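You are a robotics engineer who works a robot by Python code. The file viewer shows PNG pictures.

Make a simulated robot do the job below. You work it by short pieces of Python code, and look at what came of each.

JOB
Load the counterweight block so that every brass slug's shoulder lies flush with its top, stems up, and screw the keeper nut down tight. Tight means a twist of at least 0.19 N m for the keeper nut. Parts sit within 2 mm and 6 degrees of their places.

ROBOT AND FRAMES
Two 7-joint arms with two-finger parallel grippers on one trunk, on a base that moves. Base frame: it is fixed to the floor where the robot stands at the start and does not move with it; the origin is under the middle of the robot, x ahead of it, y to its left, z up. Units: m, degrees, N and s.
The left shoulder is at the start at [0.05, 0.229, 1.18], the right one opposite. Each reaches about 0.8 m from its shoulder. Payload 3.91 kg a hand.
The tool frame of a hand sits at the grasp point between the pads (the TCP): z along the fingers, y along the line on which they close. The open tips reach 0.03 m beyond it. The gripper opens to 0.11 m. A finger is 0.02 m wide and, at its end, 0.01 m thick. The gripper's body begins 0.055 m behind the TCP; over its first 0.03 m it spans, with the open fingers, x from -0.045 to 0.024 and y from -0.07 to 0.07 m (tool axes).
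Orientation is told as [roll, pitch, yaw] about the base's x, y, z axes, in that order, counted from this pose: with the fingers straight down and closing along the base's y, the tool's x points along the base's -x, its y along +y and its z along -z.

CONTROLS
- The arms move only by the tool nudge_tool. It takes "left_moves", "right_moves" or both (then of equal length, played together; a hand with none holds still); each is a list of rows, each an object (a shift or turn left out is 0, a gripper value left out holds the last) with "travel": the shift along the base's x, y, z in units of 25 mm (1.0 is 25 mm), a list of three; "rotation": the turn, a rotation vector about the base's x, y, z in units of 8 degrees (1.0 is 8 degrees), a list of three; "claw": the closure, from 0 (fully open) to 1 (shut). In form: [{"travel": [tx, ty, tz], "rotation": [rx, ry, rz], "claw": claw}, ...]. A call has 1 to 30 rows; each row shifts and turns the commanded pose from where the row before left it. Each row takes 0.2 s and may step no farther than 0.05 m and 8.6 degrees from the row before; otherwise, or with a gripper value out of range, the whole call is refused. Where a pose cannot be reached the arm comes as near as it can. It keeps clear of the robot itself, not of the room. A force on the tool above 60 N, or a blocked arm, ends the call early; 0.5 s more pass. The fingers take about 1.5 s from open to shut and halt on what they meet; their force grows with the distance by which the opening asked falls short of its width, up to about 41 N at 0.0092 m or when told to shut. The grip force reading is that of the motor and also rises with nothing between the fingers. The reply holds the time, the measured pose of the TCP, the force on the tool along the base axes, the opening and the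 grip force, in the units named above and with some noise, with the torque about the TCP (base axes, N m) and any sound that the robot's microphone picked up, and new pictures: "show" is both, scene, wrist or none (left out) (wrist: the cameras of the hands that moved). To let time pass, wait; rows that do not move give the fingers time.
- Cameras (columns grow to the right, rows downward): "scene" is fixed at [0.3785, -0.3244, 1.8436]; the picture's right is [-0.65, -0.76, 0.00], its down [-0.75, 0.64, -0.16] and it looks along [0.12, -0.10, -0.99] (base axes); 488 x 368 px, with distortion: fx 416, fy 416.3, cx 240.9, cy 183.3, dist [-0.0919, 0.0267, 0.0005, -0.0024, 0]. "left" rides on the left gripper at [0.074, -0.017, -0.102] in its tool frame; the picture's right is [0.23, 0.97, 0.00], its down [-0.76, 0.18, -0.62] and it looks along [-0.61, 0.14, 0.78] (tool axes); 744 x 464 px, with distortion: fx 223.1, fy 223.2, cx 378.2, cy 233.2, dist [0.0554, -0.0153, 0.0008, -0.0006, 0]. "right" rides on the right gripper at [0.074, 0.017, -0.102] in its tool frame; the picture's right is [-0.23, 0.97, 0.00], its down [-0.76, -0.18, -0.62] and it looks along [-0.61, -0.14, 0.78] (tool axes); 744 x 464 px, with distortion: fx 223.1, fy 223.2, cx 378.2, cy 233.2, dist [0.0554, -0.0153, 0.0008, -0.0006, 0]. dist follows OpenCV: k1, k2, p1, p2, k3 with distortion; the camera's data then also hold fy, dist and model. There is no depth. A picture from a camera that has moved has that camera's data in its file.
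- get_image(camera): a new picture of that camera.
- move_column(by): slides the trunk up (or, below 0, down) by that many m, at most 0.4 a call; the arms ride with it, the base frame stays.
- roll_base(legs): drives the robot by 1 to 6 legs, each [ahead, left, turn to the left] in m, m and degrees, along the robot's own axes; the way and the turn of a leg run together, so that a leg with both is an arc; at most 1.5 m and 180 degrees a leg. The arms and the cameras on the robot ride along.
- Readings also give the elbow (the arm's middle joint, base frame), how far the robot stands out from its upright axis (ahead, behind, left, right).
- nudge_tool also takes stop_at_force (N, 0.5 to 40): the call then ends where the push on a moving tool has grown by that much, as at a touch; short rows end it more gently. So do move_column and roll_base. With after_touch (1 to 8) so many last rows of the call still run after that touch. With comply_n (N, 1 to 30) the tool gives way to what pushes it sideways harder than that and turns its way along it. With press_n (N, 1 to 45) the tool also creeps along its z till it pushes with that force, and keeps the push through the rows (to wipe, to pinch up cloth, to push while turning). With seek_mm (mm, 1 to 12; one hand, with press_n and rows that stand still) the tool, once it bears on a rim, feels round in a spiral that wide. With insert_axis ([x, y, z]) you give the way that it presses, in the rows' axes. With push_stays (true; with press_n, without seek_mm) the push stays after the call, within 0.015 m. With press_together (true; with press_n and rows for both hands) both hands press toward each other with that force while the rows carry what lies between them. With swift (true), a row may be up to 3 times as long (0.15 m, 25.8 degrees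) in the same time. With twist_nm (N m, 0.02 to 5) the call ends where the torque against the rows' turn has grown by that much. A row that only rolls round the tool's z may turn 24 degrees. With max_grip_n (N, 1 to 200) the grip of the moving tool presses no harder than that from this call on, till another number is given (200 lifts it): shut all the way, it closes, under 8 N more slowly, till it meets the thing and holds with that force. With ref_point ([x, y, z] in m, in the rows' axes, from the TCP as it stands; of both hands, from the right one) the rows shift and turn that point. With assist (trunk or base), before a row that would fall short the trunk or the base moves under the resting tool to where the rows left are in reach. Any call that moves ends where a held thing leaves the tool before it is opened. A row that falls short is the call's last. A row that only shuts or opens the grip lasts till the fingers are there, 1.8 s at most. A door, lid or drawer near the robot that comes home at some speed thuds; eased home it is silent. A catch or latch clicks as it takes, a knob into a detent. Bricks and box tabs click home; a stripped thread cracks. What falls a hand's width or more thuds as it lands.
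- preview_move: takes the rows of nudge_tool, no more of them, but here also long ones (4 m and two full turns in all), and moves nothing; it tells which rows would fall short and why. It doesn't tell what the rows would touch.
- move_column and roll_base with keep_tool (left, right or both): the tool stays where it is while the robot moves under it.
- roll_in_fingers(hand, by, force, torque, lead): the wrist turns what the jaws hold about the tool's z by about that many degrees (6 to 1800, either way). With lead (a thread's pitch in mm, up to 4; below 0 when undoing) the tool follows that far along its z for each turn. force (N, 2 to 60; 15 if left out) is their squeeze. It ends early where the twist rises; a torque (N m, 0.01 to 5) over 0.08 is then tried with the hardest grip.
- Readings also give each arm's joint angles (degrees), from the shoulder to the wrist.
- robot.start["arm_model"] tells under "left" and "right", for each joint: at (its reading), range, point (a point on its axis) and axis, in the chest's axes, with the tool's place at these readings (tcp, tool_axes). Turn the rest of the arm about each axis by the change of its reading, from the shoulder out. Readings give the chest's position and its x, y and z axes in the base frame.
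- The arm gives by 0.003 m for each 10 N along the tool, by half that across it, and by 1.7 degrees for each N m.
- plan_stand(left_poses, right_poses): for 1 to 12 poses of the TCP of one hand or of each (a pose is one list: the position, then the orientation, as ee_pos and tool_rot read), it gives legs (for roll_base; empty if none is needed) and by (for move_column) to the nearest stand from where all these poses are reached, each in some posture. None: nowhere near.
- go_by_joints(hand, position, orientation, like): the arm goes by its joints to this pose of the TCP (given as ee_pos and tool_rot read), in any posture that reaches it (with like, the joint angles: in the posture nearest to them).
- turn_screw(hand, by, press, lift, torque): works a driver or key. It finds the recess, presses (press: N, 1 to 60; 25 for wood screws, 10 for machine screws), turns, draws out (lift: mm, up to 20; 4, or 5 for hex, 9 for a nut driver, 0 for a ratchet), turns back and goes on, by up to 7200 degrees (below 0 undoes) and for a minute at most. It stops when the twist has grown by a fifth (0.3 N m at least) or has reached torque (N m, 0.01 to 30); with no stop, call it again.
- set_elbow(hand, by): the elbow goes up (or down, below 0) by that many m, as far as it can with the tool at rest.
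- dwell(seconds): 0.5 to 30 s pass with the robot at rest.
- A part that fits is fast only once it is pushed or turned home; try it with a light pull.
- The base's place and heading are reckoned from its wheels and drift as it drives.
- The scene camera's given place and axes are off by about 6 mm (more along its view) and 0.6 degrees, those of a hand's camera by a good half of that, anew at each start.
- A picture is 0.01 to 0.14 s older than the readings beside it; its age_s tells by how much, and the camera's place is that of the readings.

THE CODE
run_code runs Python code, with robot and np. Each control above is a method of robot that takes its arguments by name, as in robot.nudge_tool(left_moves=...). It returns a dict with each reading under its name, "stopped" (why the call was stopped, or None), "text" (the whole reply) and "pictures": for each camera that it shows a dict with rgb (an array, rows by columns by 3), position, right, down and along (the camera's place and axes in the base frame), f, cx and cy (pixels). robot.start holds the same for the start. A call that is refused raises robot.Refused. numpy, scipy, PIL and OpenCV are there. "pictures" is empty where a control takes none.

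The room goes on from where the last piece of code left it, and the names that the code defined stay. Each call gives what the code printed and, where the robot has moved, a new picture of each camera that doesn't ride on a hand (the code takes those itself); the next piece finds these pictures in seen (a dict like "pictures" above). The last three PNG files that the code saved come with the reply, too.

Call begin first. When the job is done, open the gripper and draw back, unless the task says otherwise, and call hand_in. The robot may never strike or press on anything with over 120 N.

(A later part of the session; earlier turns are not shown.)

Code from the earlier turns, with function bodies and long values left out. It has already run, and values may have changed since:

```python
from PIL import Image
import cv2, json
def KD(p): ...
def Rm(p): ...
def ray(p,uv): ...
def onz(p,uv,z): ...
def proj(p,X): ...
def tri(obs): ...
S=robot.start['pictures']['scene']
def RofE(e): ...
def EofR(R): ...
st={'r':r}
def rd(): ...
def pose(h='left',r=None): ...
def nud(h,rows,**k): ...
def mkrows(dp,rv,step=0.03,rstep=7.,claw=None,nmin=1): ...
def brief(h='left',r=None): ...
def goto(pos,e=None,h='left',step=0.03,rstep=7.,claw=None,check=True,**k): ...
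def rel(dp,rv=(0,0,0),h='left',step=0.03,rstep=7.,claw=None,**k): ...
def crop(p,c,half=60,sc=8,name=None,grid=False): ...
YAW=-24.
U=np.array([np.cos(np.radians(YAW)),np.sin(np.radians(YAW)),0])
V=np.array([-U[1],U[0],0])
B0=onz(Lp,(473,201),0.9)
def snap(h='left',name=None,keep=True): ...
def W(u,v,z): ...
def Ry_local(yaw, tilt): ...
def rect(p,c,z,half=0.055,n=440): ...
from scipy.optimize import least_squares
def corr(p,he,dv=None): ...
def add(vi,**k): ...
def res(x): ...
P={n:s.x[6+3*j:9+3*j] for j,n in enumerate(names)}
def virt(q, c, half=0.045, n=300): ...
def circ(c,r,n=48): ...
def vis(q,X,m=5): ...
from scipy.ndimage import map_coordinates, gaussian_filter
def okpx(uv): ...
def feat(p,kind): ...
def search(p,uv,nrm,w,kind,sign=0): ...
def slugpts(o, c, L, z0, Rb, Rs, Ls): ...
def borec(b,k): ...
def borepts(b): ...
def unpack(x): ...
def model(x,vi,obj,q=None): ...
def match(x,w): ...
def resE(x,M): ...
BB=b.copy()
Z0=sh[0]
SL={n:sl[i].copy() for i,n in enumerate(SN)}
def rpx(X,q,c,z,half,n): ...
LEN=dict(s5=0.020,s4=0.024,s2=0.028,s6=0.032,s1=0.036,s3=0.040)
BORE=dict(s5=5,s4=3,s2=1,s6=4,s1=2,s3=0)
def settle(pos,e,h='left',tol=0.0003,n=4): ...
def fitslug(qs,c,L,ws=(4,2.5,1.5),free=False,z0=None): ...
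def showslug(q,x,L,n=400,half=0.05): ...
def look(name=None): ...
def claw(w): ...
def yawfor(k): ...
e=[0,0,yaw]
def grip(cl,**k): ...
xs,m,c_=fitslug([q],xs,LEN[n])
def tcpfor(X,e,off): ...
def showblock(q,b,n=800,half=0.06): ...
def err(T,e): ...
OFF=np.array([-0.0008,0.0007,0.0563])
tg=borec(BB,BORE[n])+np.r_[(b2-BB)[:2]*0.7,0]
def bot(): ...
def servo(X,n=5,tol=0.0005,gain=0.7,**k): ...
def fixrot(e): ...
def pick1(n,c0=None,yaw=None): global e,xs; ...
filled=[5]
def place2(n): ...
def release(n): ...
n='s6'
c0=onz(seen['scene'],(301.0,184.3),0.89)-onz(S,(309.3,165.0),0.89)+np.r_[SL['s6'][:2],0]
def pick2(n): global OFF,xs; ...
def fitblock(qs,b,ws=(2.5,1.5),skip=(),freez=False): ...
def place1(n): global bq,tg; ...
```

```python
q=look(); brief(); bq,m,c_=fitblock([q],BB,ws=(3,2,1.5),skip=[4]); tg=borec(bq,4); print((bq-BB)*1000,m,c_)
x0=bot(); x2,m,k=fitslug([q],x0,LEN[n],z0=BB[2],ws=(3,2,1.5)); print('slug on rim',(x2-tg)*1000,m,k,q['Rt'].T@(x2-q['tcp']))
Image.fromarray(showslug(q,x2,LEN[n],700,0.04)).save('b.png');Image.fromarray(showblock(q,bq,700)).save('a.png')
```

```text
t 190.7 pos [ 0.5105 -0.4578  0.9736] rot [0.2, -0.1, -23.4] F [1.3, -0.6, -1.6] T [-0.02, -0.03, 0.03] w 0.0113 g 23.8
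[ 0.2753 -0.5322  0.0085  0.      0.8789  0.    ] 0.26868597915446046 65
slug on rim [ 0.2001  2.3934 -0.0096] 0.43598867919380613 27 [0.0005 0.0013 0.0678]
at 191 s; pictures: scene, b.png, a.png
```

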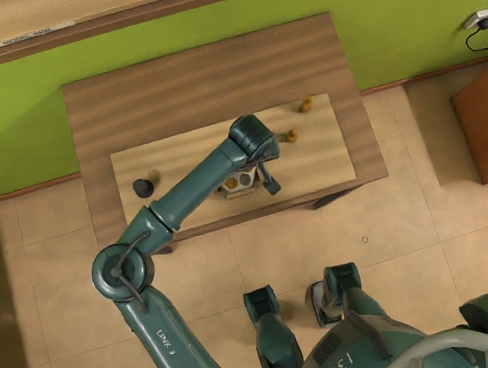

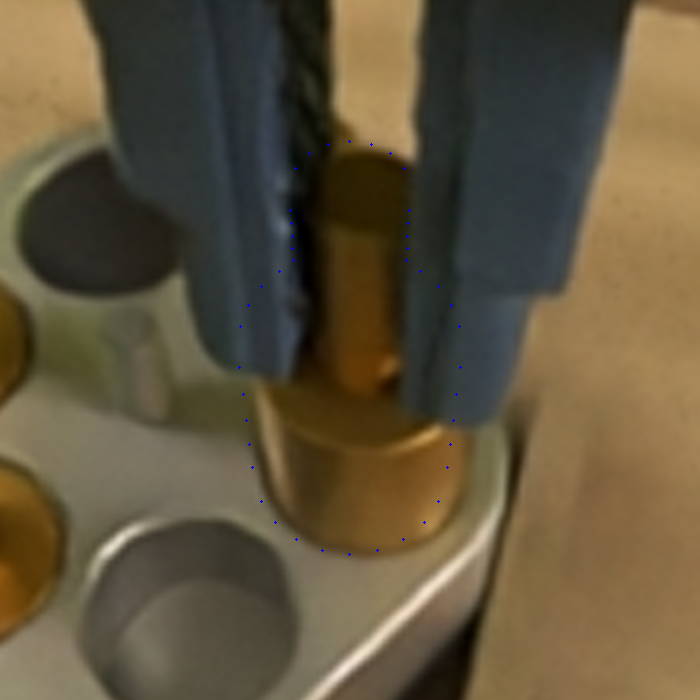

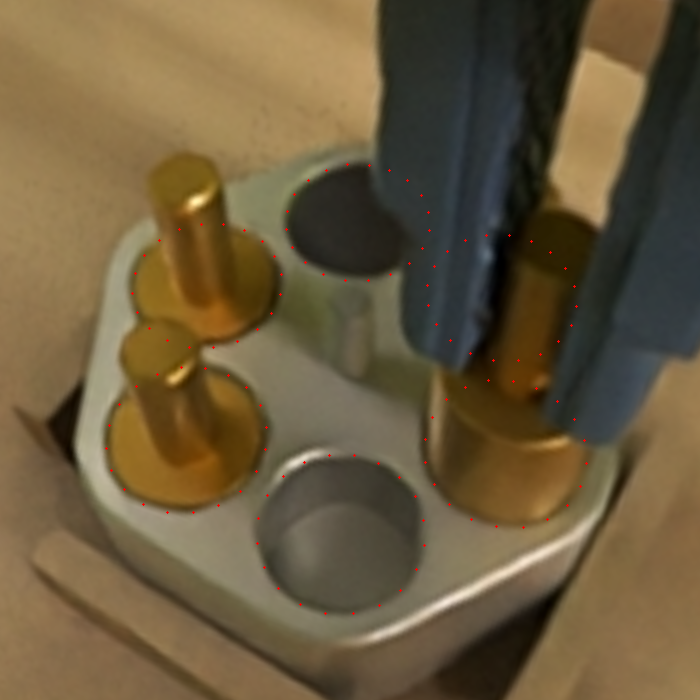

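```python
rel([-0.0014,0.0,0.0015],stop_at_force=5); st['r']=robot.dwell(seconds=0.5); brief(); print((bot()-tg)*1000)
if place2(n): release(n)
```

```text
t 191.7 pos [ 0.5082 -0.4577  0.9746] rot [0.3, -0.2, -23.4] F [0.9, 0.4, -1.1] T [0.04, -0.09, -0.02] w 0.0113 g 23.8
[-1.1715  1.7521 -1.2736]
STOPPED: stopped in row 3 (left hand): the force on the tool changed by as much as was asked; the commanded pose now lies on the row's line, as far along as the tool got
t 192.8 pos [ 0.5068 -0.4579  0.9754] rot [0.2, -0.1, -23.4] F [-1.1, -0.1, -1.6] T [0.01, -0.02, -0.02] w 0.0113 g 23.8
depth 0.468370869837309 [-2.7323  1.4884 -0.4769]
at 193 s; pictures: scene
```

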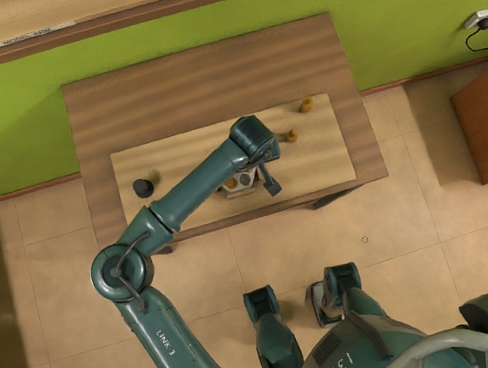

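```python
rel([0.001,-0.0005,0.002],stop_at_force=5); st['r']=robot.dwell(seconds=1); brief(); print((bot()-tg)*1000)
r=nud('left',[{} for _ in range(10)],press_n=6,seek_mm=3); print(r['text']); print((bot()-tg)*1000)
q=look(); bq,m,c_=fitblock([q],BB,ws=(3,2,1.5),skip=[4]); print((bq-BB)*1000,m,c_);Image.fromarray(showblock(q,bq,700)).save('a.png')
```

```text
t 194.4 pos [ 0.5084 -0.4598  0.9765] rot [0.2, -0.1, -23.4] F [0.9, 0.0, -1.0] T [0.0, -0.02, 0.0] w 0.0113 g 24.6
[-1.1323 -0.4116  0.6231]
STOPPED: stopped in row 10 (left hand): it sank and bears again, or is held from two sides; the commanded pose is now the measured one
clock: 205.7
left_ee_pos: [0.5111, -0.4588, 0.9438]
left_tool_rot: [-0.1, 0.5, -23.6]
left_wrist_force: [1.1, -0.5, -0.2]
left_mean force: [2.51, 0.43, 1.64]
left_ft_torque: [-0.04, -0.02, 0.02]
left_grip_width: 0.0113
left_grasp_force: 24.6
left_joint angles: [86.8, 24.3, -94.3, 84.9, -91.9, 84.3, -118.9]
left_elbow: [0.4663, -0.1645, 1.1639]
right_ee_pos: [0.1301, -0.8035, 1.1461]
right_tool_rot: [0.0, 0.0, -23.9]
right_wrist_force: [0.0, 0.3, -0.5]
right_mean force: [-0.03, -0.06, 0.09]
right_ft_torque: [0.03, 0.01, 0.02]
right_grip_width: 0.1101
right_grasp_force: 0.0
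right_joint angles: [18.8, 99.6, 8.2, 123.4, -66.5, 106.9, -144.0]
right_elbow: [-0.1518, -0.8435, 1.2394]
left joints allow a turn about the tool's z of: [50.0, -290.0]
the left tool went since the first touch: [0.0015, -0.0004, 0.0]
trunk travel left (down, up): [-0.402, 0.101]
robot x, y, heading: [0.0175, -0.3403, -23.8]
stands out: [0.549, 0.295, 0.401, 0.602]
chest position: [0.0173, -0.3364, 1.1811]
chest axes: [[0.9145, -0.4046, 0.0001], [0.4046, 0.9145, 0.0], [-0.0001, 0.0, 1.0]]
stopped in row 10 (left hand): it sank and bears again, or is held from two sides; the commanded pose is now the measured one
[  0.751    0.5424 -32.0845]
[ 0.2788 -0.0929  0.0072  0.     -3.8738  0.    ] 0.2560528714622751 59
at 206 s; pictures: scene, a.png
```

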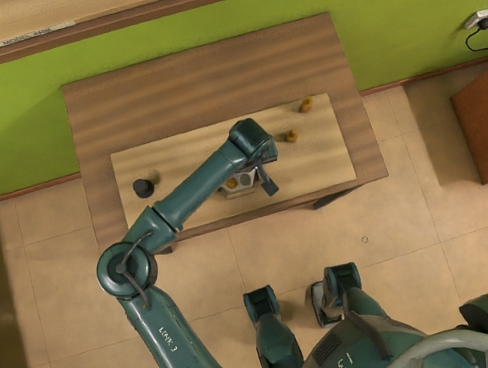

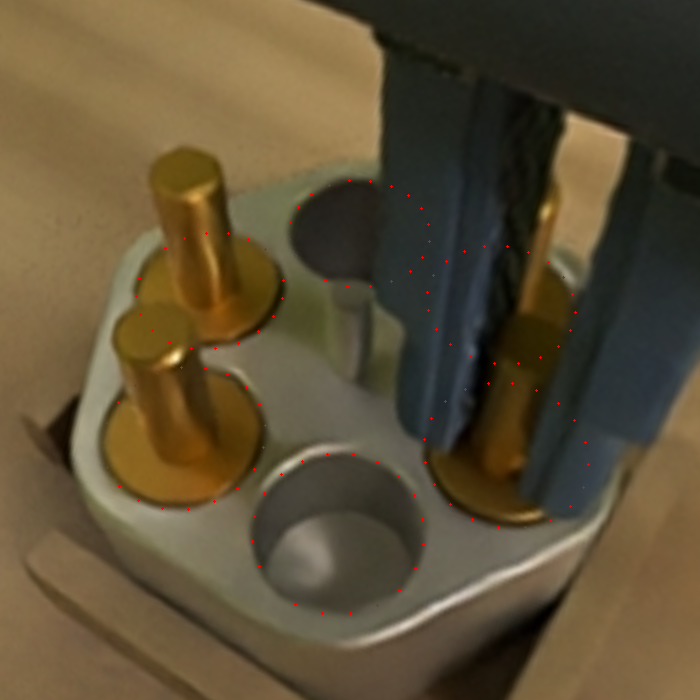

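```python
release(n)
n='s4'
if pick1(n) and pick2(n) and place1(n) and place2(n): release(n)
```

```text
t 208.9 pos [ 0.5118 -0.4572  0.9879] rot [-0.2, 0.4, -23.6] F [0.3, 1.0, 1.3] T [0.02, -0.02, 0.01] w 0.0219 g 0.0
seen [ 0.5046 -0.5928  0.8607] [ 0.374  -0.2795] 0.18760622493029455 42
 rel [ 0.8961  2.5034 59.3514] 0.2990500788189871 40
 rel [-0.4379 -1.0848 59.7503] 0.2531794280674021 42
 rel [-0.2684 -1.011  59.8645] 0.26321935941477415 40
 rel [-2.101   0.3349 60.3435] 0.23580777493767782 43
t 224.7 pos [ 0.5049 -0.5939  0.921 ] rot [0.0, 0.2, 96.9] F [-0.2, 0.0, 0.3] T [-0.01, 0.01, -0.04] w 0.0112 g 21.7
weight [-0.14, 0.28, -1.02]
in hand [-2.2612 -0.1049 60.3279] 0.19370163647527028 24
t 228.1 pos [ 0.5048 -0.594   1.013 ] rot [0.0, 0.2, 96.9] F [0.7, 0.3, -1.0] T [0.01, 0.0, -0.02] w 0.0112 g 21.5
 block [ 0.8228 -0.5759  0.2136] 0.4 63 err [ 0.5781 -0.5021 -6.2688] [-0.2, -0.2, 96.8]
STOPPED: stopped in row 7 (left hand): the force on the tool changed by as much as was asked; the commanded pose now lies on the row's line, as far along as the tool got
t 234.9 pos [ 0.4919 -0.4352  0.9648] rot [-0.1, -0.3, 96.8] F [-1.1, 2.1, -1.1] T [0.08, 0.08, 0.03] w 0.0112 g 22.0
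depth 1.3147525092265244 [-1.0951  1.0941 -1.3267]
at 235 s; pictures: scene, c.png, b.png, a.png
```

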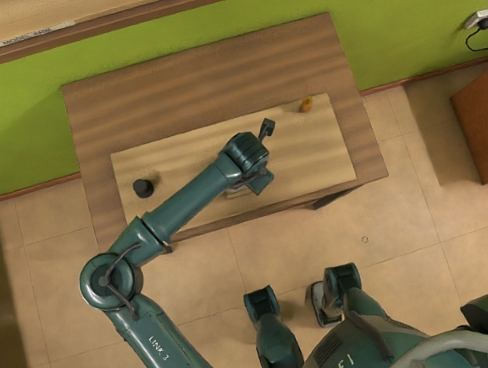

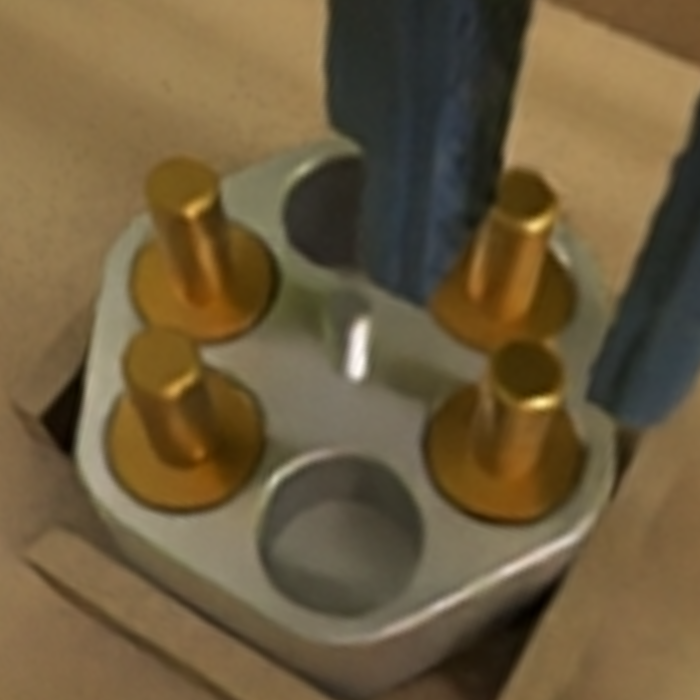

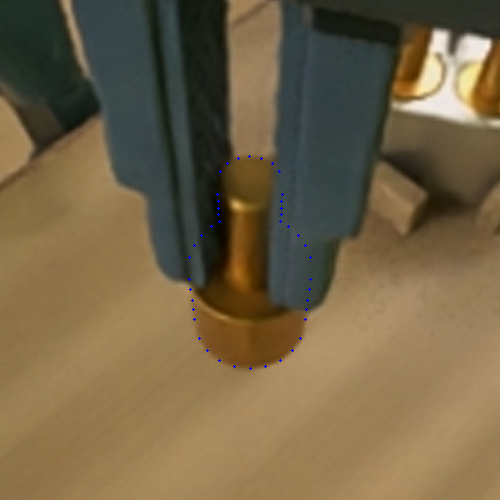

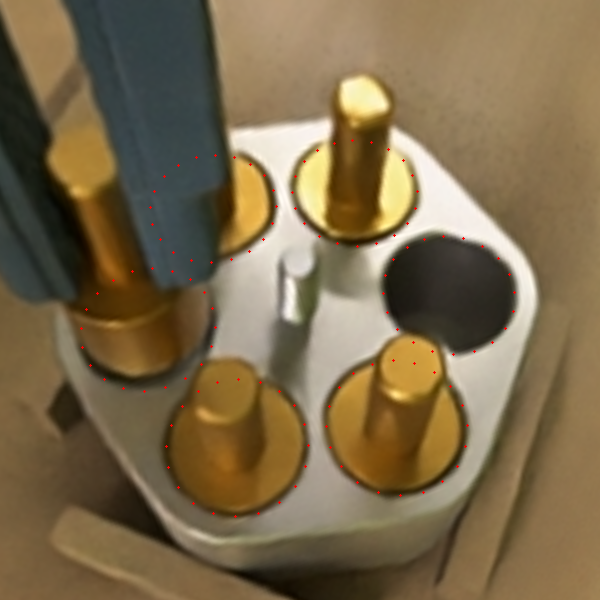

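```python
def seek(n):
    r=nud('left',[{} for _ in range(10)],press_n=6,seek_mm=3); brief(); print([l for l in r['text'].split('\n') if 'since' in l],(bot()-tg)*1000)
    return BB[2]-bot()[2]>LEN[n]-0.0035
if seek(n): release(n)
```

```text
t 255.3 pos [ 0.4921 -0.4343  0.9424] rot [0.0, 0.7, 98.5] F [1.7, -0.5, 5.6] T [-0.12, -0.1, 0.01] w 0.0112 g 22.2
['the left tool went since the first touch: [-0.0002, 0.0001, 0.0]'] [ -0.9163   0.9215 -23.7607]
t 258.6 pos [ 0.4902 -0.4345  0.9848] rot [0.2, 0.5, 98.6] F [-0.1, -0.4, 0.8] T [-0.03, 0.0, 0.0] w 0.0223 g 0.1
at 259 s; pictures: scene, c.png
```

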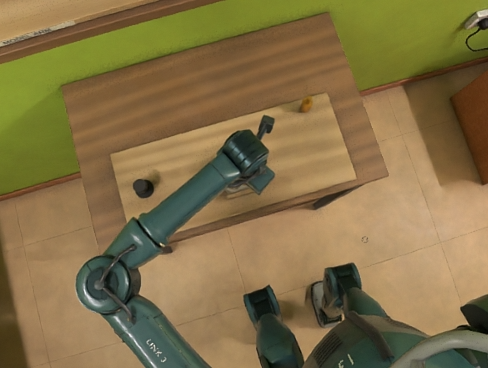

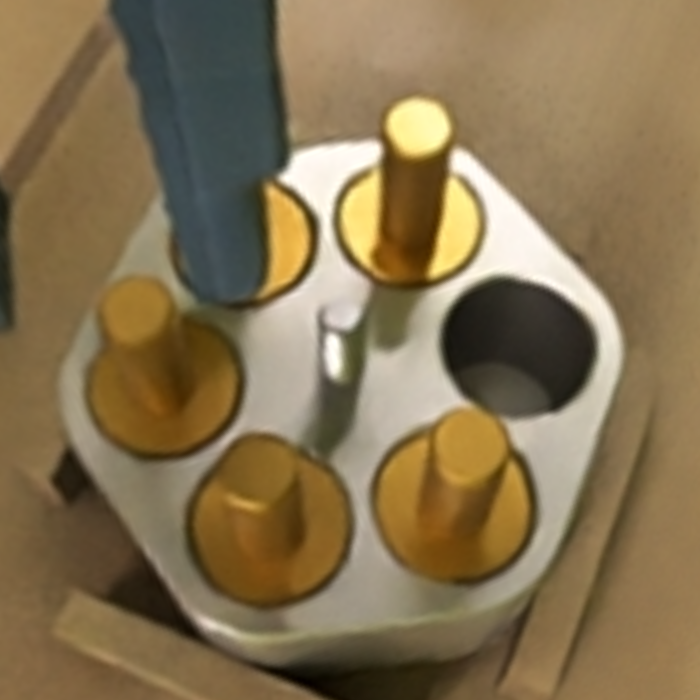

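```python
n='s3'
if pick1(n) and pick2(n) and place1(n):
    if place2(n): release(n)
```

```text
seen [ 0.5392 -0.6692  0.8607] [-0.8094  0.1841] 0.18037312161299232 37
 rel [ 39.7996  -2.3782 135.8212] 0.2534855751010123 39
 rel [ 40.0614  -3.6637 136.    ] 0.5074940248701532 41
 rel [ 39.899   -3.8977 135.9924] 0.49306850602419255 41
 rel [ 38.8142  -3.4567 137.6052] 0.4747633969428979 42
t 269.8 pos [ 0.5316 -0.6312  0.9981] rot [-0.2, 0.3, 97.0] F [-0.3, -0.6, -0.5] T [-0.02, 0.01, 0.03] w 0.0002 g 0.0
weight [0.15, 0.0, -0.2]
in hand [ 37.348    1.7465 137.5851] 0.13935638742766376 4
t 273.3 pos [ 0.5306 -0.6306  1.0485] rot [-0.4, 0.5, 96.8] F [0.0, -0.5, 0.7] T [-0.02, 0.02, -0.02] w 0.0002 g 0.0
 block [ 1.627  -0.4709  1.731 ] 0.38 78 err [ 1.3231  0.5321 -6.8086] [0.0, 0.0, 97.0]
 block [ 1.5942 -0.3963  0.2888] 0.38 79 err [ 1.2957  0.5623 -6.9096] [0.0, 0.0, 97.0]
 block [ 2.1825 -0.0868  2.7726] 0.3 78 err [ 1.2748  0.5483 -4.2118] [0.0, 0.0, 97.0]
 block [ 0.446  -0.5068  3.076 ] 0.31 78 err [-2.6628 -1.2624 -6.5109] [0.0, 0.0, 97.0]
 block [ 0.4431 -0.211   4.2732] 0.33 78 err [-0.9703  0.3702 -6.0087] [0.0, 0.0, 97.0]
 block [ 2.0635 -0.525   2.9223] 0.25 78 err [ 1.6552  0.6147 -5.4084] [0.0, 0.0, 97.0]
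t 289.3 pos [ 0.5503 -0.3877  1.0013] rot [0.0, 0.0, 97.0] F [0.3, -0.1, -0.4] T [-0.02, 0.04, 0.0] w 0.0002 g 0.2
depth 42.08606280512983 [ -1.5552   0.6853 -42.0916]
at 289 s; pictures: scene, b.png, a.png
```

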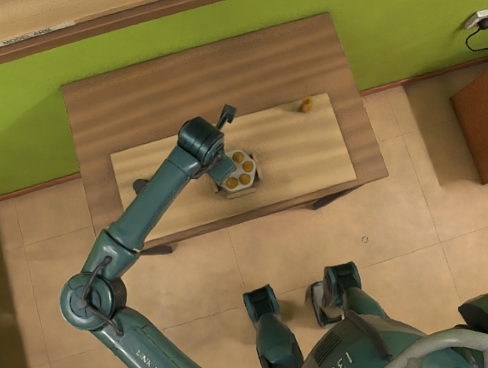

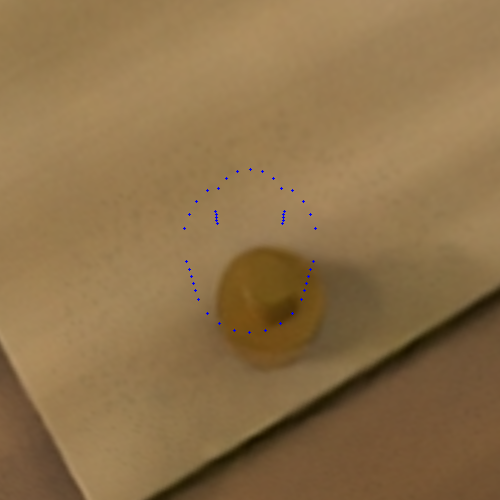

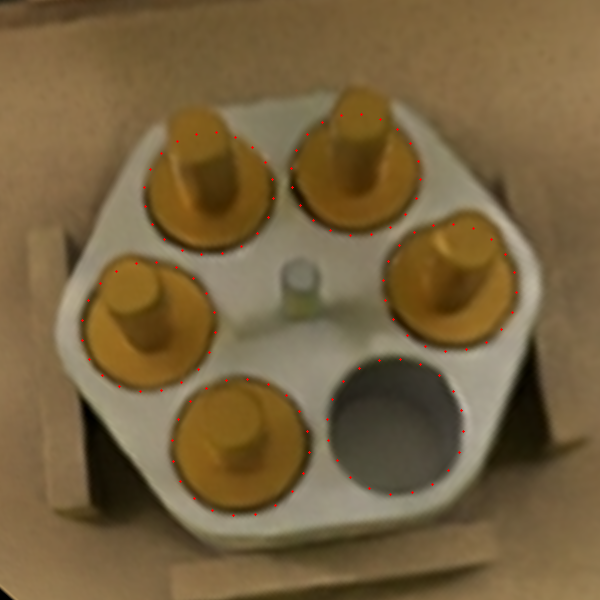

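```python
rel([0,0,0.03],claw=claw(0.04))
print(robot.plan_stand(left_poses=[[0.54,-0.669,0.935,0,0,96.8],[0.54,-0.669,1.03,0,0,96.8],[0.553,-0.426,0.94,0,0,96.8]])['text'])
r=robot.roll_base(legs=[[0.025,-0.15,0]]); st['r']=r; print(r['text'])
p,_=pose()
rows=mkrows(np.array([0.54,-0.669,1.03])-p,np.zeros(3))+mkrows(np.array([0,0,-0.095]),np.zeros(3))
print(robot.preview_move(left_moves=rows)['text'])
```

```text
legs: [[0.075, -0.075, 0.0], [0.0, 0.0, -15.0]]
by: 0.0
clock: 291.9
left_ee_pos: [0.514, -0.5355, 1.0301]
left_tool_rot: [0.0, -0.1, 97.0]
left_wrist_force: [0.3, -1.6, 0.1]
left_ft_torque: [0.03, -0.01, 0.0]
left_grip_width: 0.0399
left_grasp_force: 0.1
left_joint angles: [93.5, 35.9, -87.6, 88.4, -87.3, 94.5, -6.4]
left_elbow: [0.4258, -0.249, 1.1954]
right_ee_pos: [0.0914, -0.9515, 1.145]
right_tool_rot: [0.1, 0.0, -24.0]
right_wrist_force: [-0.1, 0.3, 0.5]
right_ft_torque: [-0.02, 0.01, -0.01]
right_grip_width: 0.1101
right_grasp_force: 0.1
right_joint angles: [18.4, 100.4, 8.7, 123.1, -65.9, 106.6, -144.3]
right_elbow: [-0.1913, -0.9935, 1.2422]
trunk travel left (down, up): [-0.399, 0.104]
robot x, y, heading: [-0.0215, -0.482, -23.9]
stands out: [0.588, 0.295, 0.457, 0.602]
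chest position: [-0.0199, -0.484, 1.1798]
chest axes: [[0.9145, -0.4046, -0.0004], [0.4046, 0.9145, 0.0012], [-0.0001, -0.0012, 1.0]]
every row is in reach
at 292 s; pictures: scene
```

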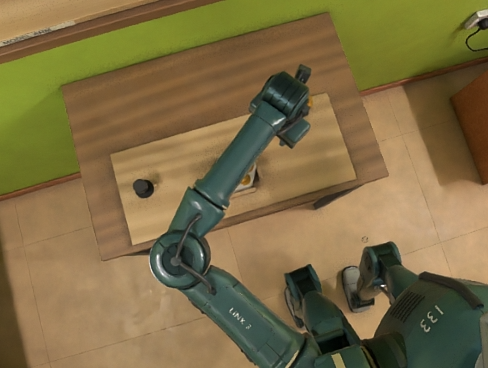

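```python
e=[0,0,96.8]
goto(np.r_[BB[0],BB[1]+0.0,1.02],e)
q=look(); bq,m,c_=fitblock([q],BB,ws=(5,4,3,2,1.5)); print((bq-BB)*1000,m,c_);Image.fromarray(showblock(q,bq,600)).save('c.png')
print(pick1('s3',SL['s3'][:2]+(bq-BB)[:2])); brief()
```

```text
[-0.3807 -1.4046  0.0072  0.      2.5607  0.    ] 0.3088642448714947 95
seen [ 0.539  -0.6706  0.8607] [-0.6032  0.148 ] 0.1637800664532867 41
True
t 296.5 pos [ 0.5386 -0.6688  1.0007] rot [-0.1, 0.0, 96.9] F [0.6, 0.2, -0.3] T [0.01, 0.03, 0.04] w 0.0399 g 0.2
at 297 s; pictures: scene, c.png, a.png, b.png
```

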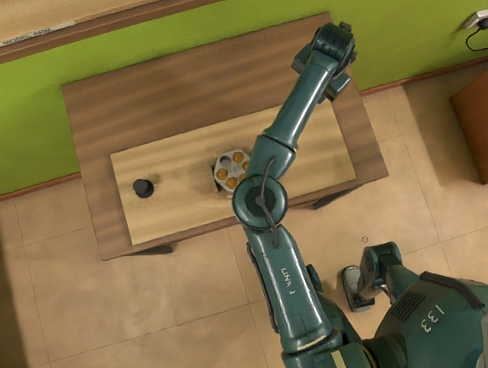

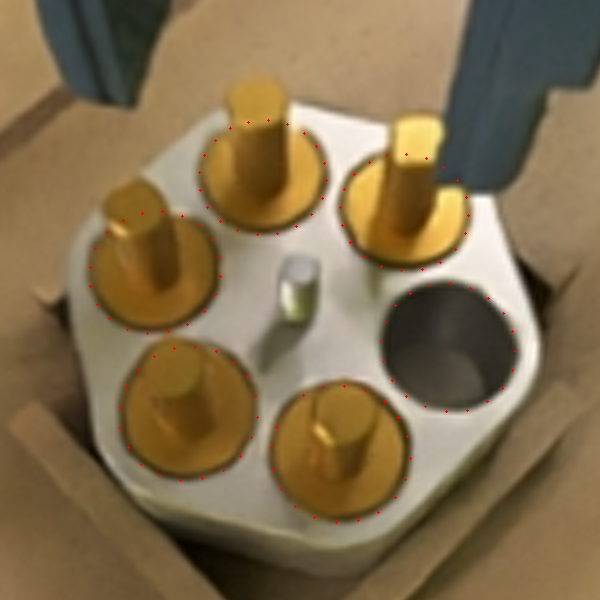

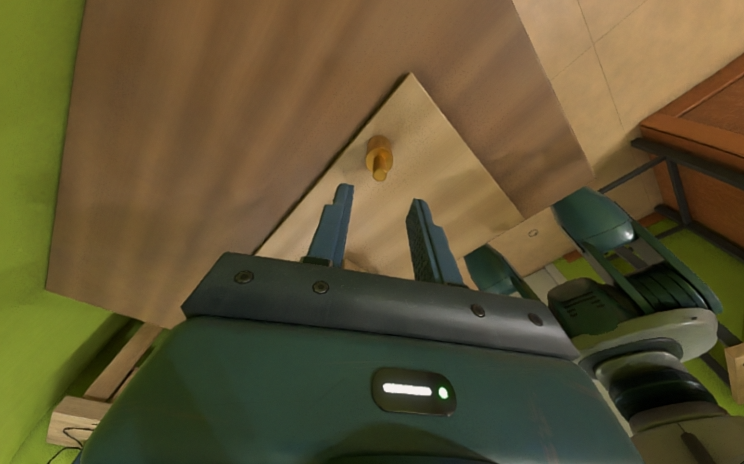

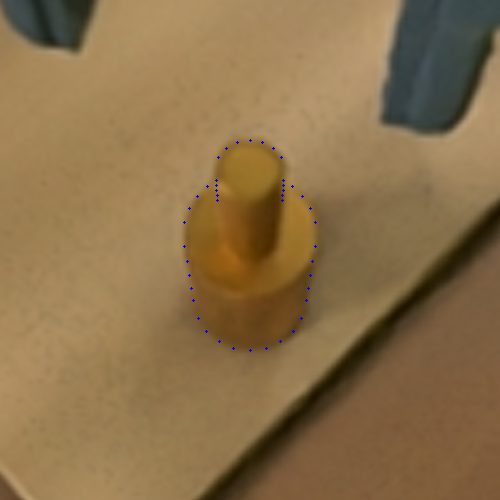

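```python
BB[:2]=bq[:2]
if pick2(n) and st['r']['left_grip_width']>0.009 and place1(n):
    if place2(n): release(n)
```

```text
rel [ 0.1953 -2.4253 76.1183] 0.22391262541841606 42
 rel [-1.2219  1.1835 75.697 ] 0.20131137312087738 42
t 304.0 pos [ 0.5406 -0.6709  0.9364] rot [0.1, 0.1, 96.6] F [0.6, 0.2, -0.4] T [0.0, 0.02, -0.01] w 0.0113 g 23.3
weight [-0.07, 0.0, -1.89]
in hand [-0.9299  0.3284 75.7062] 0.21892414728082565 23
t 307.4 pos [ 0.5391 -0.67    1.0266] rot [0.1, 0.1, 96.6] F [0.5, 0.1, -2.3] T [0.02, 0.01, -0.03] w 0.0113 g 23.4
 block [ 2.1226 -0.4101  0.4463] 0.28 55 err [ 2.6042 -1.1072 -5.3992] [0.0, 0.0, 96.6]
 block [0.7383 0.8721 2.561 ] 0.27 56 err [ 0.7119  1.44   -5.501 ] [0.0, 0.0, 96.6]
 block [ 0.6333  0.5027 -1.3742] 0.2 56 err [ 0.1214 -1.1504 -4.1084] [0.0, 0.0, 96.6]
 block [ 1.4922 -0.9898  1.1958] 0.23 54 err [ 1.1709 -0.7638 -4.4098] [0.0, 0.0, 96.6]
 block [2.2736 0.1618 0.5992] 0.23 59 err [ 0.6545 -0.3307 -4.2023] [0.0, 0.0, 96.6]
STOPPED: stopped in row 5 (left hand): the force on the tool changed by as much as was asked; the commanded pose now lies on the row's line, as far along as the tool got
t 318.8 pos [ 0.5546 -0.429   0.9805] rot [0.0, -0.1, 96.6] F [-0.5, 1.0, -2.1] T [0.01, 0.02, -0.02] w 0.0113 g 23.9
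depth 0.990508265000134 [-1.1697 -0.7381 -0.9957]
at 319 s; pictures: scene, b.png, a.png
```

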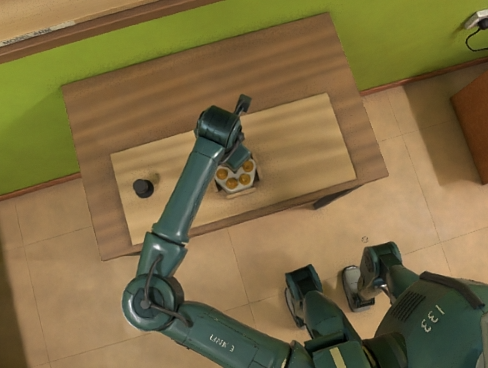

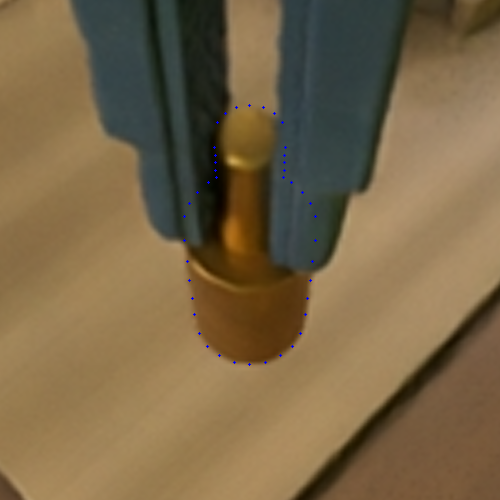

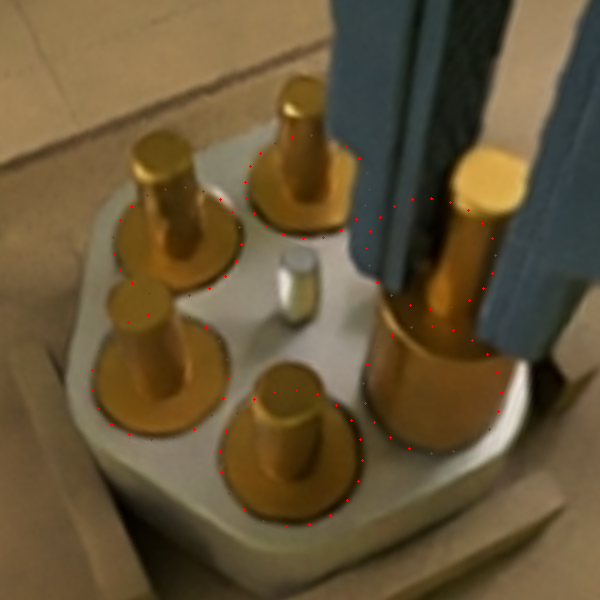

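```python
if seek(n): release(n)
```

```text
t 340.4 pos [ 0.5531 -0.4255  0.9421] rot [-0.4, 0.5, 99.4] F [9.6, 0.1, 4.6] T [-0.01, -0.22, 0.0] w 0.0113 g 23.6
['the left tool went since the first touch: [-0.0008, 0.0012, 0.0]'] [ -2.0738   2.033  -39.4059]
t 343.7 pos [ 0.551  -0.4265  0.9847] rot [0.5, 0.3, 99.2] F [-0.1, 0.3, 0.5] T [0.02, 0.0, -0.02] w 0.0221 g 0.0
at 344 s; pictures: scene, c.png
```

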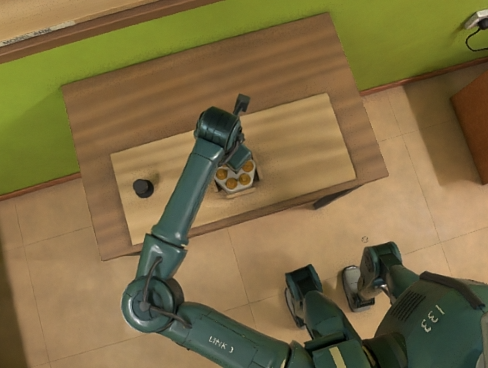

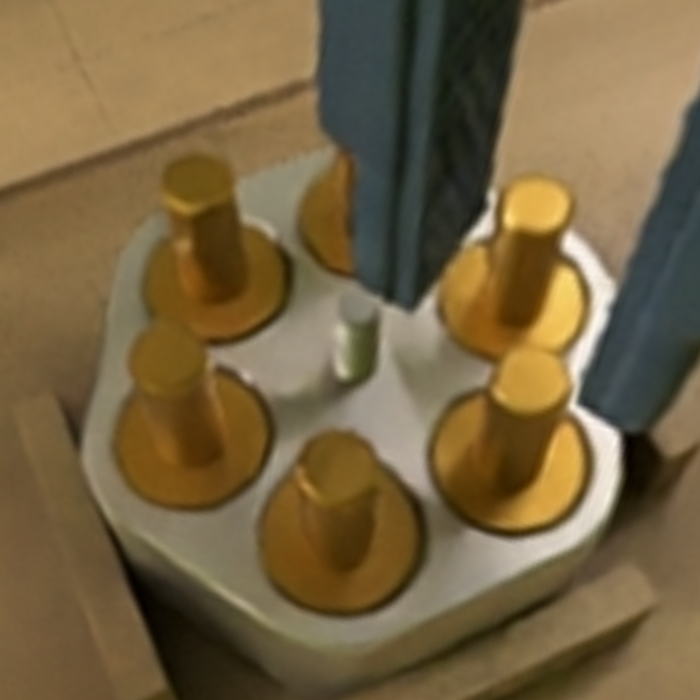

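```python
rel([0,0,0.04],claw=0.0)
goto(W(-0.03,0.0,1.03),[0,0,YAW],check=False)
goto(W(-0.07,0.0,1.0),Ry_local(YAW,45),check=False)
goto(W(-0.06,0.0,0.955),Ry_local(YAW,45),stop_at_force=8); brief()
qa=look(); 
goto(W(-0.07,0.0,1.0),Ry_local(YAW,45),check=False)
goto(W(-0.07,0.215,1.0),Ry_local(YAW,40),check=False)
goto(W(-0.04,0.215,0.93),Ry_local(YAW,40),stop_at_force=8); brief()
qb=look()
Image.fromarray(virt(qa,BB[:3]+[0,0,0.005],0.06,900)[0]).save('a.png')
im,f=virt(qb,np.r_[P['nut'][:2],0.885],0.05,800); im=im.copy()
for z in np.arange(0.86,0.921,0.01):
    u=f(np.r_[P['nut'][:2],z])[0]; cv2.circle(im,(int(round(u[0])),int(round(u[1]))),2,(0,0,255),-1)
Image.fromarray(im).save('b.png')
```

```text
t 353.3 pos [ 0.4631 -0.4079  0.9545] rot [-0.1, -44.8, -24.4] F [-0.3, -0.5, -0.2] T [0.0, 0.0, -0.02] w 0.1099 g 0.0
t 360.3 pos [ 0.5703 -0.2231  0.9298] rot [0.0, -40.1, -24.0] F [-0.9, -0.4, 1.0] T [0.0, -0.04, 0.03] w 0.1099 g 0.2
at 361 s; pictures: scene, a.png, b.png
```

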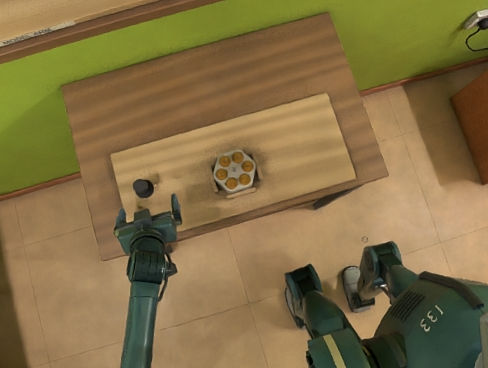

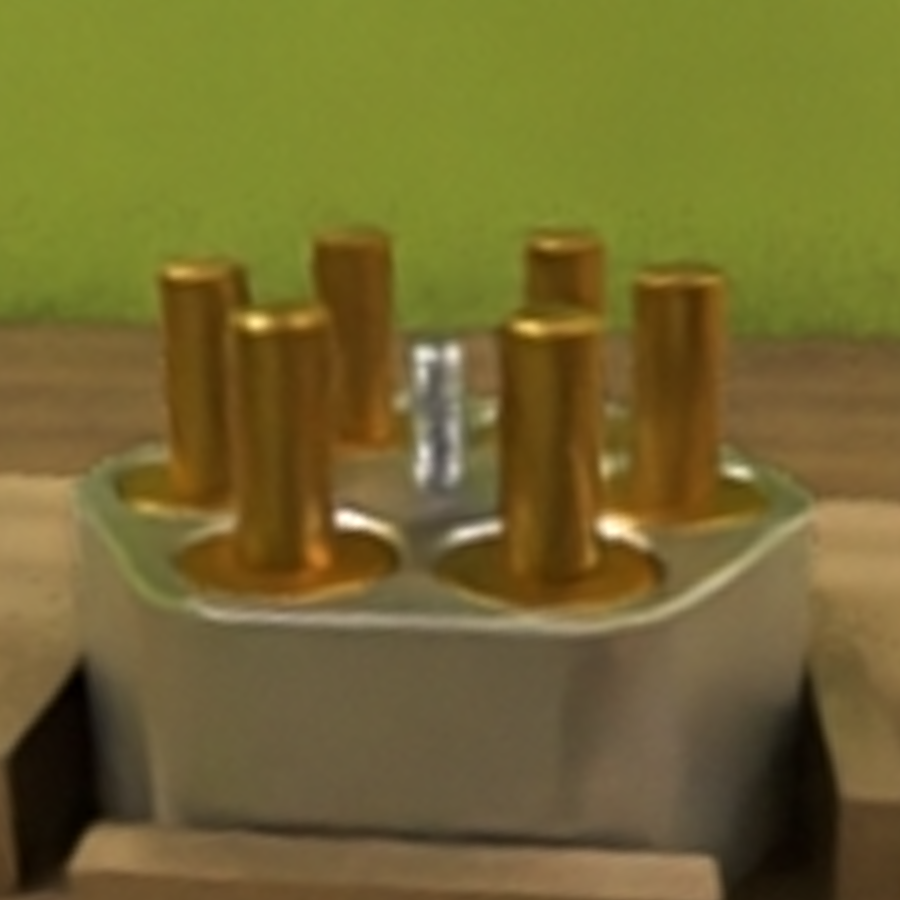

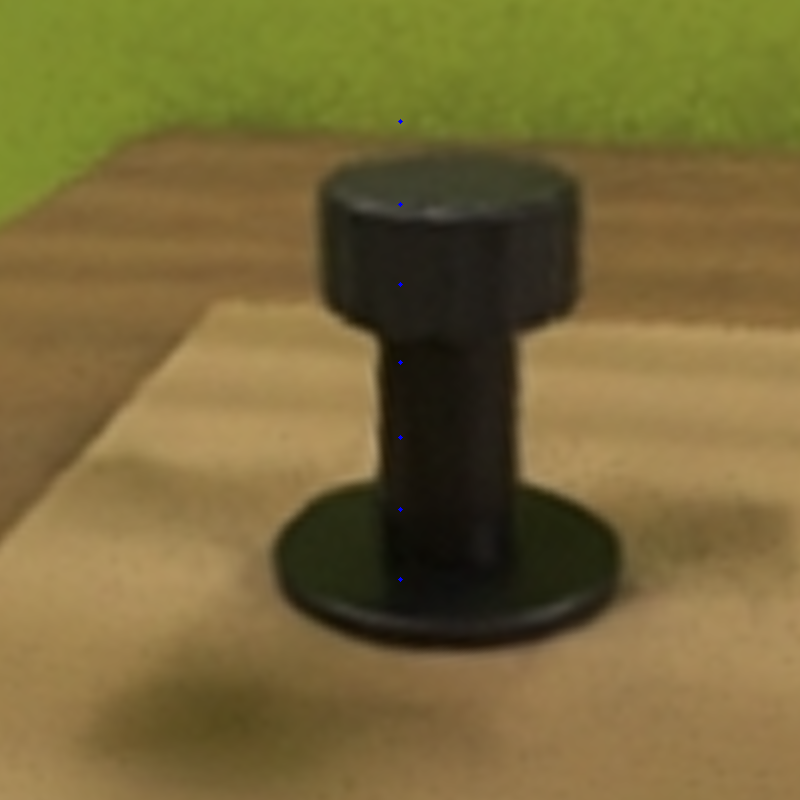

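```python
rel([0,0,0.06])
N0=np.r_[P['nut'][:2],0]-0.006*V
nv=[qb]
for yaw in (YAW,YAW+70):
    goto(np.r_[N0[:2],0.99],[0,0,yaw],claw=claw(0.07)); nv.append(look())
def nutpts(o,y):
    c=y[:2]; z0,Rf,Rn,Rk,H,Hk=y[2:8]
    th0=np.arctan2(o[1]-c[1],o[0]-c[0]); D=np.hypot(o[1]-c[1],o[0]-c[0])
    def cp(r,z,t): return np.c_[c[0]+r*np.cos(th0+t),c[1]+r*np.sin(th0+t),np.full(len(t),1.)*z]
    X=[];T=[]
    def arc(r,z,t): X.append(cp(r,z,t));T.append(cp(r,z,t+0.01))
    arc(Rf,z0+0.0005,np.radians(np.linspace(-75,75,15)))
    arc(Rf,z0+0.0025,np.radians(np.r_[np.linspace(85,115,3),np.linspace(-115,-85,3)]))
    arc(Rk,z0+H-0.0005,np.radians(np.linspace(105,255,15)))
    a=np.arccos(min(Rk/D,0.99)); zz=np.linspace(z0+H-Hk+0.004,z0+H-0.002,4)
    X.append(cp(Rk,zz,np.full(4,a)));T.append(cp(Rk,zz+1e-4,np.full(4,a)));X.append(cp(Rk,zz,np.full(4,-a)));T.append(cp(Rk,zz-1e-4,np.full(4,-a)))
    return np.vstack(X),np.vstack(T)
def fitnut(qs,y0,free=(0,1),ws=(5,3,2),use=None):
    y=np.array(y0,float); free=list(free)
    for w in ws:
        M=[]
        for q in qs:
            X,T=nutpts(q['position'],y); uv=proj(q,X); t=proj(q,T)-uv; t/=np.linalg.norm(t,axis=1)[:,None]; nr=np.c_[t[:,1],-t[:,0]]
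            m,g,ok=search(q,uv,nr,w,'lum'); ok&=(g>8)&(uv[:,1]>3)&(uv[:,1]<262)
            if use is not None: ok&=np.isin(np.arange(len(ok)),use)
            M.append((q,ok,m,nr))
        def f(v):
            yy=y.copy(); yy[free]=v
            return np.concatenate([((proj(q,nutpts(q['position'],yy)[0])-m)*nr).sum(1)[ok] for q,ok,m,nr in M])
        s=least_squares(f,y[free],loss='cauchy',f_scale=0.5,x_scale=0.001); y[free]=s.x
    return y,np.median(np.abs(s.fun)),len(s.fun)
def shownut(q,y,n=500,half=0.05):
    im,f=virt(q,np.r_[y[:2],y[2]+0.025],half,n); im=im.copy()
    for u in f(nutpts(q['position'],y)[0]): cv2.circle(im,(int(round(u[0])),int(round(u[1]))),1,(255,0,0),-1)
    return im
NY=np.r_[N0[:2],Z0,0.022,0.0085,0.0155,0.052,0.016]
NY,m,k=fitnut(nv,NY,ws=(7,5,3)); NY,m,k=fitnut(nv,NY,free=(0,1,3,5,6),ws=(3,2)); print(NY,m,k)
Image.fromarray(np.hstack([shownut(q,NY) for q in nv])).save('a.png')
```

```text
off by [-0.0021 -0.0019 -0.0012]
clock: 363.2
left_ee_pos: [0.6314, -0.2424, 0.9888]
left_tool_rot: [-0.3, -0.7, -23.7]
left_wrist_force: [0.4, 0.1, -0.2]
left_ft_torque: [-0.02, -0.02, -0.01]
left_grip_width: 0.0706
left_grasp_force: 0.1
left_joint angles: [86.8, 65.6, -85.9, 72.9, -91.5, 90.0, -172.5]
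left_elbow: [0.3629, -0.1025, 1.1763]
right_ee_pos: [0.0923, -0.9509, 1.146]
right_tool_rot: [0.0, 0.0, -23.9]
right_wrist_force: [-0.3, 0.1, 0.3]
right_ft_torque: [-0.01, 0.0, 0.0]
right_grip_width: 0.1101
right_grasp_force: 0.1
right_joint angles: [19.0, 99.5, 8.0, 123.5, -66.7, 106.9, -144.0]
right_elbow: [-0.1923, -0.9936, 1.2374]
left joints allow a turn about the tool's z of: [0.0, -340.0]
trunk travel left (down, up): [-0.401, 0.102]
robot x, y, heading: [-0.0217, -0.4823, -23.9]
stands out: [0.543, 0.295, 0.561, 0.602]
chest position: [-0.02, -0.4848, 1.1819]
chest axes: [[0.9145, -0.4046, 0.0002], [0.4046, 0.9145, 0.0], [-0.0002, 0.0, 1.0]]
off by [-0.0001  0.0009  0.0035]
clock: 366.0
left_ee_pos: [0.6334, -0.2396, 0.9935]
left_tool_rot: [0.1, 0.0, 46.2]
left_wrist_force: [0.5, 0.3, -0.2]
left_ft_torque: [-0.02, 0.01, 0.01]
left_grip_width: 0.0706
left_grasp_force: 0.2
left_joint angles: [85.9, 64.9, -84.9, 71.3, -92.1, 90.8, -103.7]
left_elbow: [0.3638, -0.1084, 1.1776]
right_ee_pos: [0.0924, -0.9507, 1.1461]
right_tool_rot: [0.0, 0.0, -23.9]
right_wrist_force: [-0.5, -0.5, -0.6]
right_ft_torque: [0.01, -0.02, 0.0]
right_grip_width: 0.1101
right_grasp_force: 0.1
right_joint angles: [19.7, 98.5, 7.1, 123.9, -67.5, 107.2, -143.6]
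right_elbow: [-0.1896, -0.9951, 1.2367]
left joints allow a turn about the tool's z of: [60.0, -270.0]
trunk travel left (down, up): [-0.401, 0.102]
robot x, y, heading: [-0.0217, -0.4823, -23.9]
stands out: [0.561, 0.295, 0.559, 0.602]
chest position: [-0.0212, -0.4824, 1.1876]
chest axes: [[0.9145, -0.4046, 0.0001], [0.4046, 0.9145, 0.0], [-0.0001, 0.0001, 1.0]]
[ 0.6344 -0.2402  0.8607  0.0224  0.0085  0.0159  0.0525  0.016 ] 0.5946359785575169 122
at 367 s; pictures: scene, a.png
```

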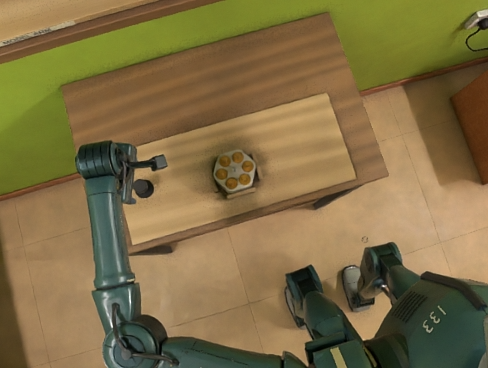

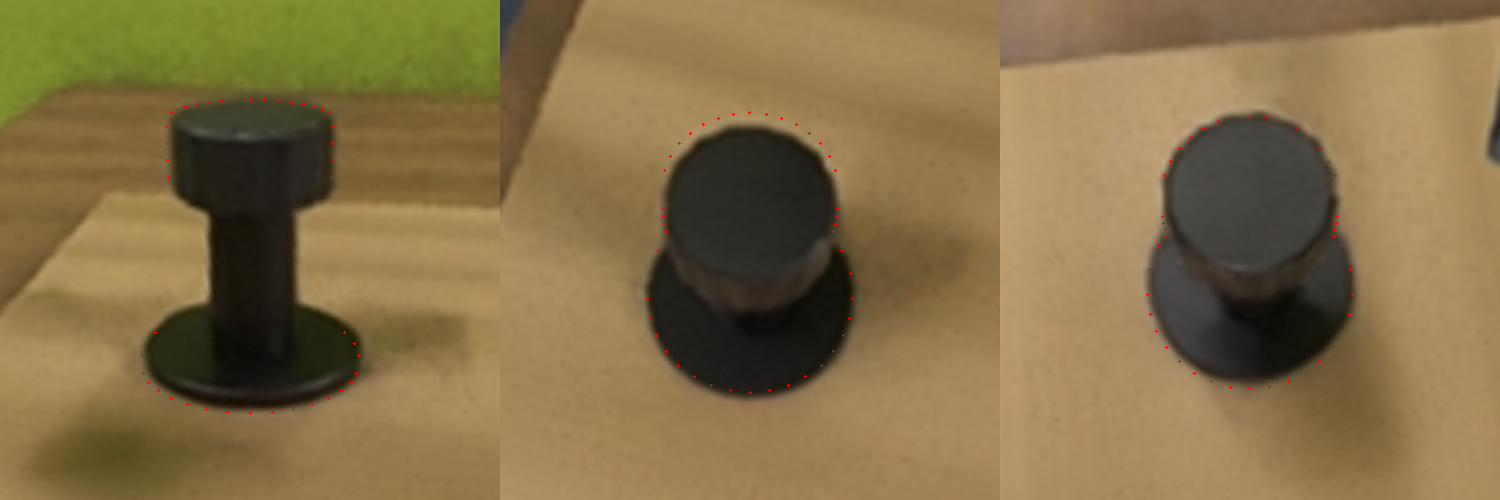

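```python
NY[3]=0.0222;NY[5]=0.0155;NY[6]=0.0515
e=[0,0,46.]; zg=Z0+0.067
goto(np.r_[NY[:2],zg+0.025],e,claw=claw(0.055),check=False,stop_at_force=6)
q=look(); y,m,k=fitnut([q],NY,ws=(4,3,2)); print(y[:2],m,k)
rel(np.r_[(y[:2]-q['tcp'][:2])*0.7,zg-q['tcp'][2]],step=0.005,stop_at_force=5)
for i in range(5):
    q=look(); y,m,k=fitnut([q],y,ws=(3,2)); o=q['Rt'].T@(y[:3]-q['tcp']); print(o*1000,m,k,st['r']['left_tool_rot'])
    if (abs(o[0])<0.0008 and abs(o[1]-0.0004)<0.001) or i==4: break
    rel(np.r_[(y[:2]-q['tcp'][:2])*0.4,0],stop_at_force=5)
Image.fromarray(shownut(q,y,700)).save('a.png')
```

```text
[ 0.634  -0.2399] 0.22066894256585706 44
[ 1.0859 -0.9113 64.8997] 0.24081372058895315 42 [-0.1, 0.0, 45.9]
[ 0.8824 -0.8296 64.9996] 0.25318447813398276 42 [-0.1, 0.0, 45.9]
[ 0.0048 -1.0328 65.9999] 0.2746281666010222 42 [-0.1, 0.0, 45.9]
[-0.0576 -1.0328 65.9999] 0.27505164862465753 43 [-0.1, 0.0, 45.9]
[ 1.3369  2.9787 65.7929] 0.40885357848430576 43 [-0.1, 0.0, 46.0]
at 375 s; pictures: scene, a.png
```

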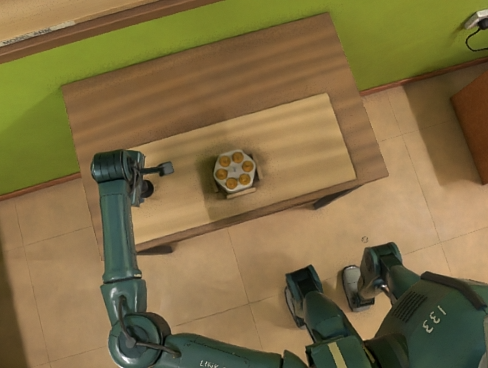

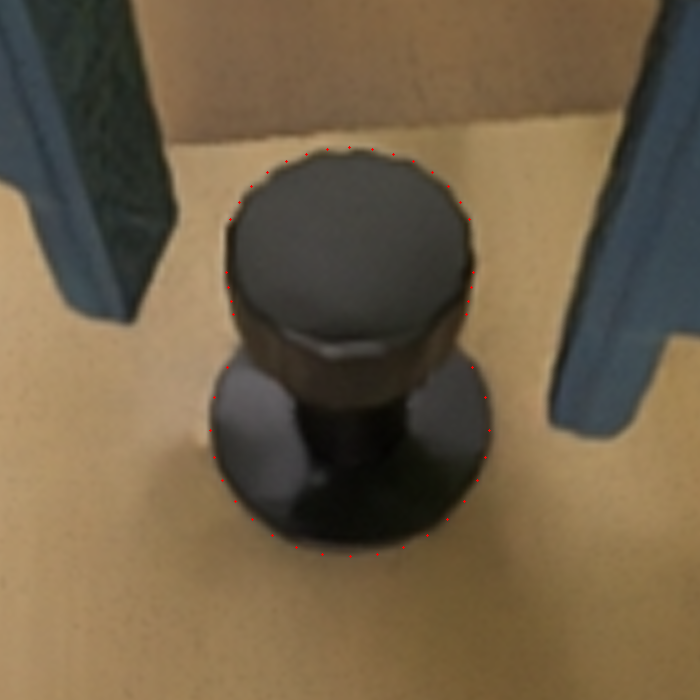

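```python
for i in range(8):
    rel(np.r_[(y[:2]-q['tcp'][:2])*0.35,0],stop_at_force=5)
    q=look(); y,m,k=fitnut([q],y,ws=(3,2)); o=q['Rt'].T@(y[:3]-q['tcp']); print(o*1000,m,k,st['r']['left_tool_rot'])
    if (abs(o[0])<0.0009 and abs(o[1]-0.0004)<0.0016): 
        grip(1.0,max_grip_n=25); st['r']=robot.dwell(seconds=0.5); brief()
        q=look(); y,m,k=fitnut([q],y,ws=(3,2),use=list(range(15))+list(range(25,32))); o=q['Rt'].T@(y[:3]-q['tcp']); print('gripped',o*1000,m,k)
        i1=shownut(q,y,600)
        rel([0,0,0.03],step=0.01); st['r']=robot.dwell(seconds=1); print(st['r']['left_mean force']); brief()
        q=look(); y2=y.copy(); y2[:3]=q['tcp']+q['Rt']@o; y2,m,k=fitnut([q],y2,ws=(3,2),use=list(range(15))+list(range(25,32))); o2=q['Rt'].T@(y2[:3]-q['tcp']); print('lifted',o2*1000,m,k)
        Image.fromarray(np.hstack([i1,shownut(q,y2,600)])).save('a.png')
        break
```

```text
[ 0.6242  0.2831 65.297 ] 0.2833961991158871 43 [0.0, -0.1, 45.8]
t 377.8 pos [ 0.6341 -0.2416  0.9261] rot [0.0, 0.0, 46.0] F [-0.2, 0.2, -0.4] T [0.02, -0.01, -0.01] w 0.031 g 23.2
gripped [ 0.4465  0.6368 65.398 ] 0.1721610370281945 20
[-0.16, -0.11, -0.94]
t 380.3 pos [ 0.6344 -0.2414  0.9549] rot [0.0, 0.0, 45.9] F [-0.5, -0.4, -1.1] T [-0.02, 0.0, 0.03] w 0.031 g 22.7
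lifted [-3.0254  0.0101 65.3969] 0.6370670901815819 22
at 381 s; pictures: scene, a.png
```

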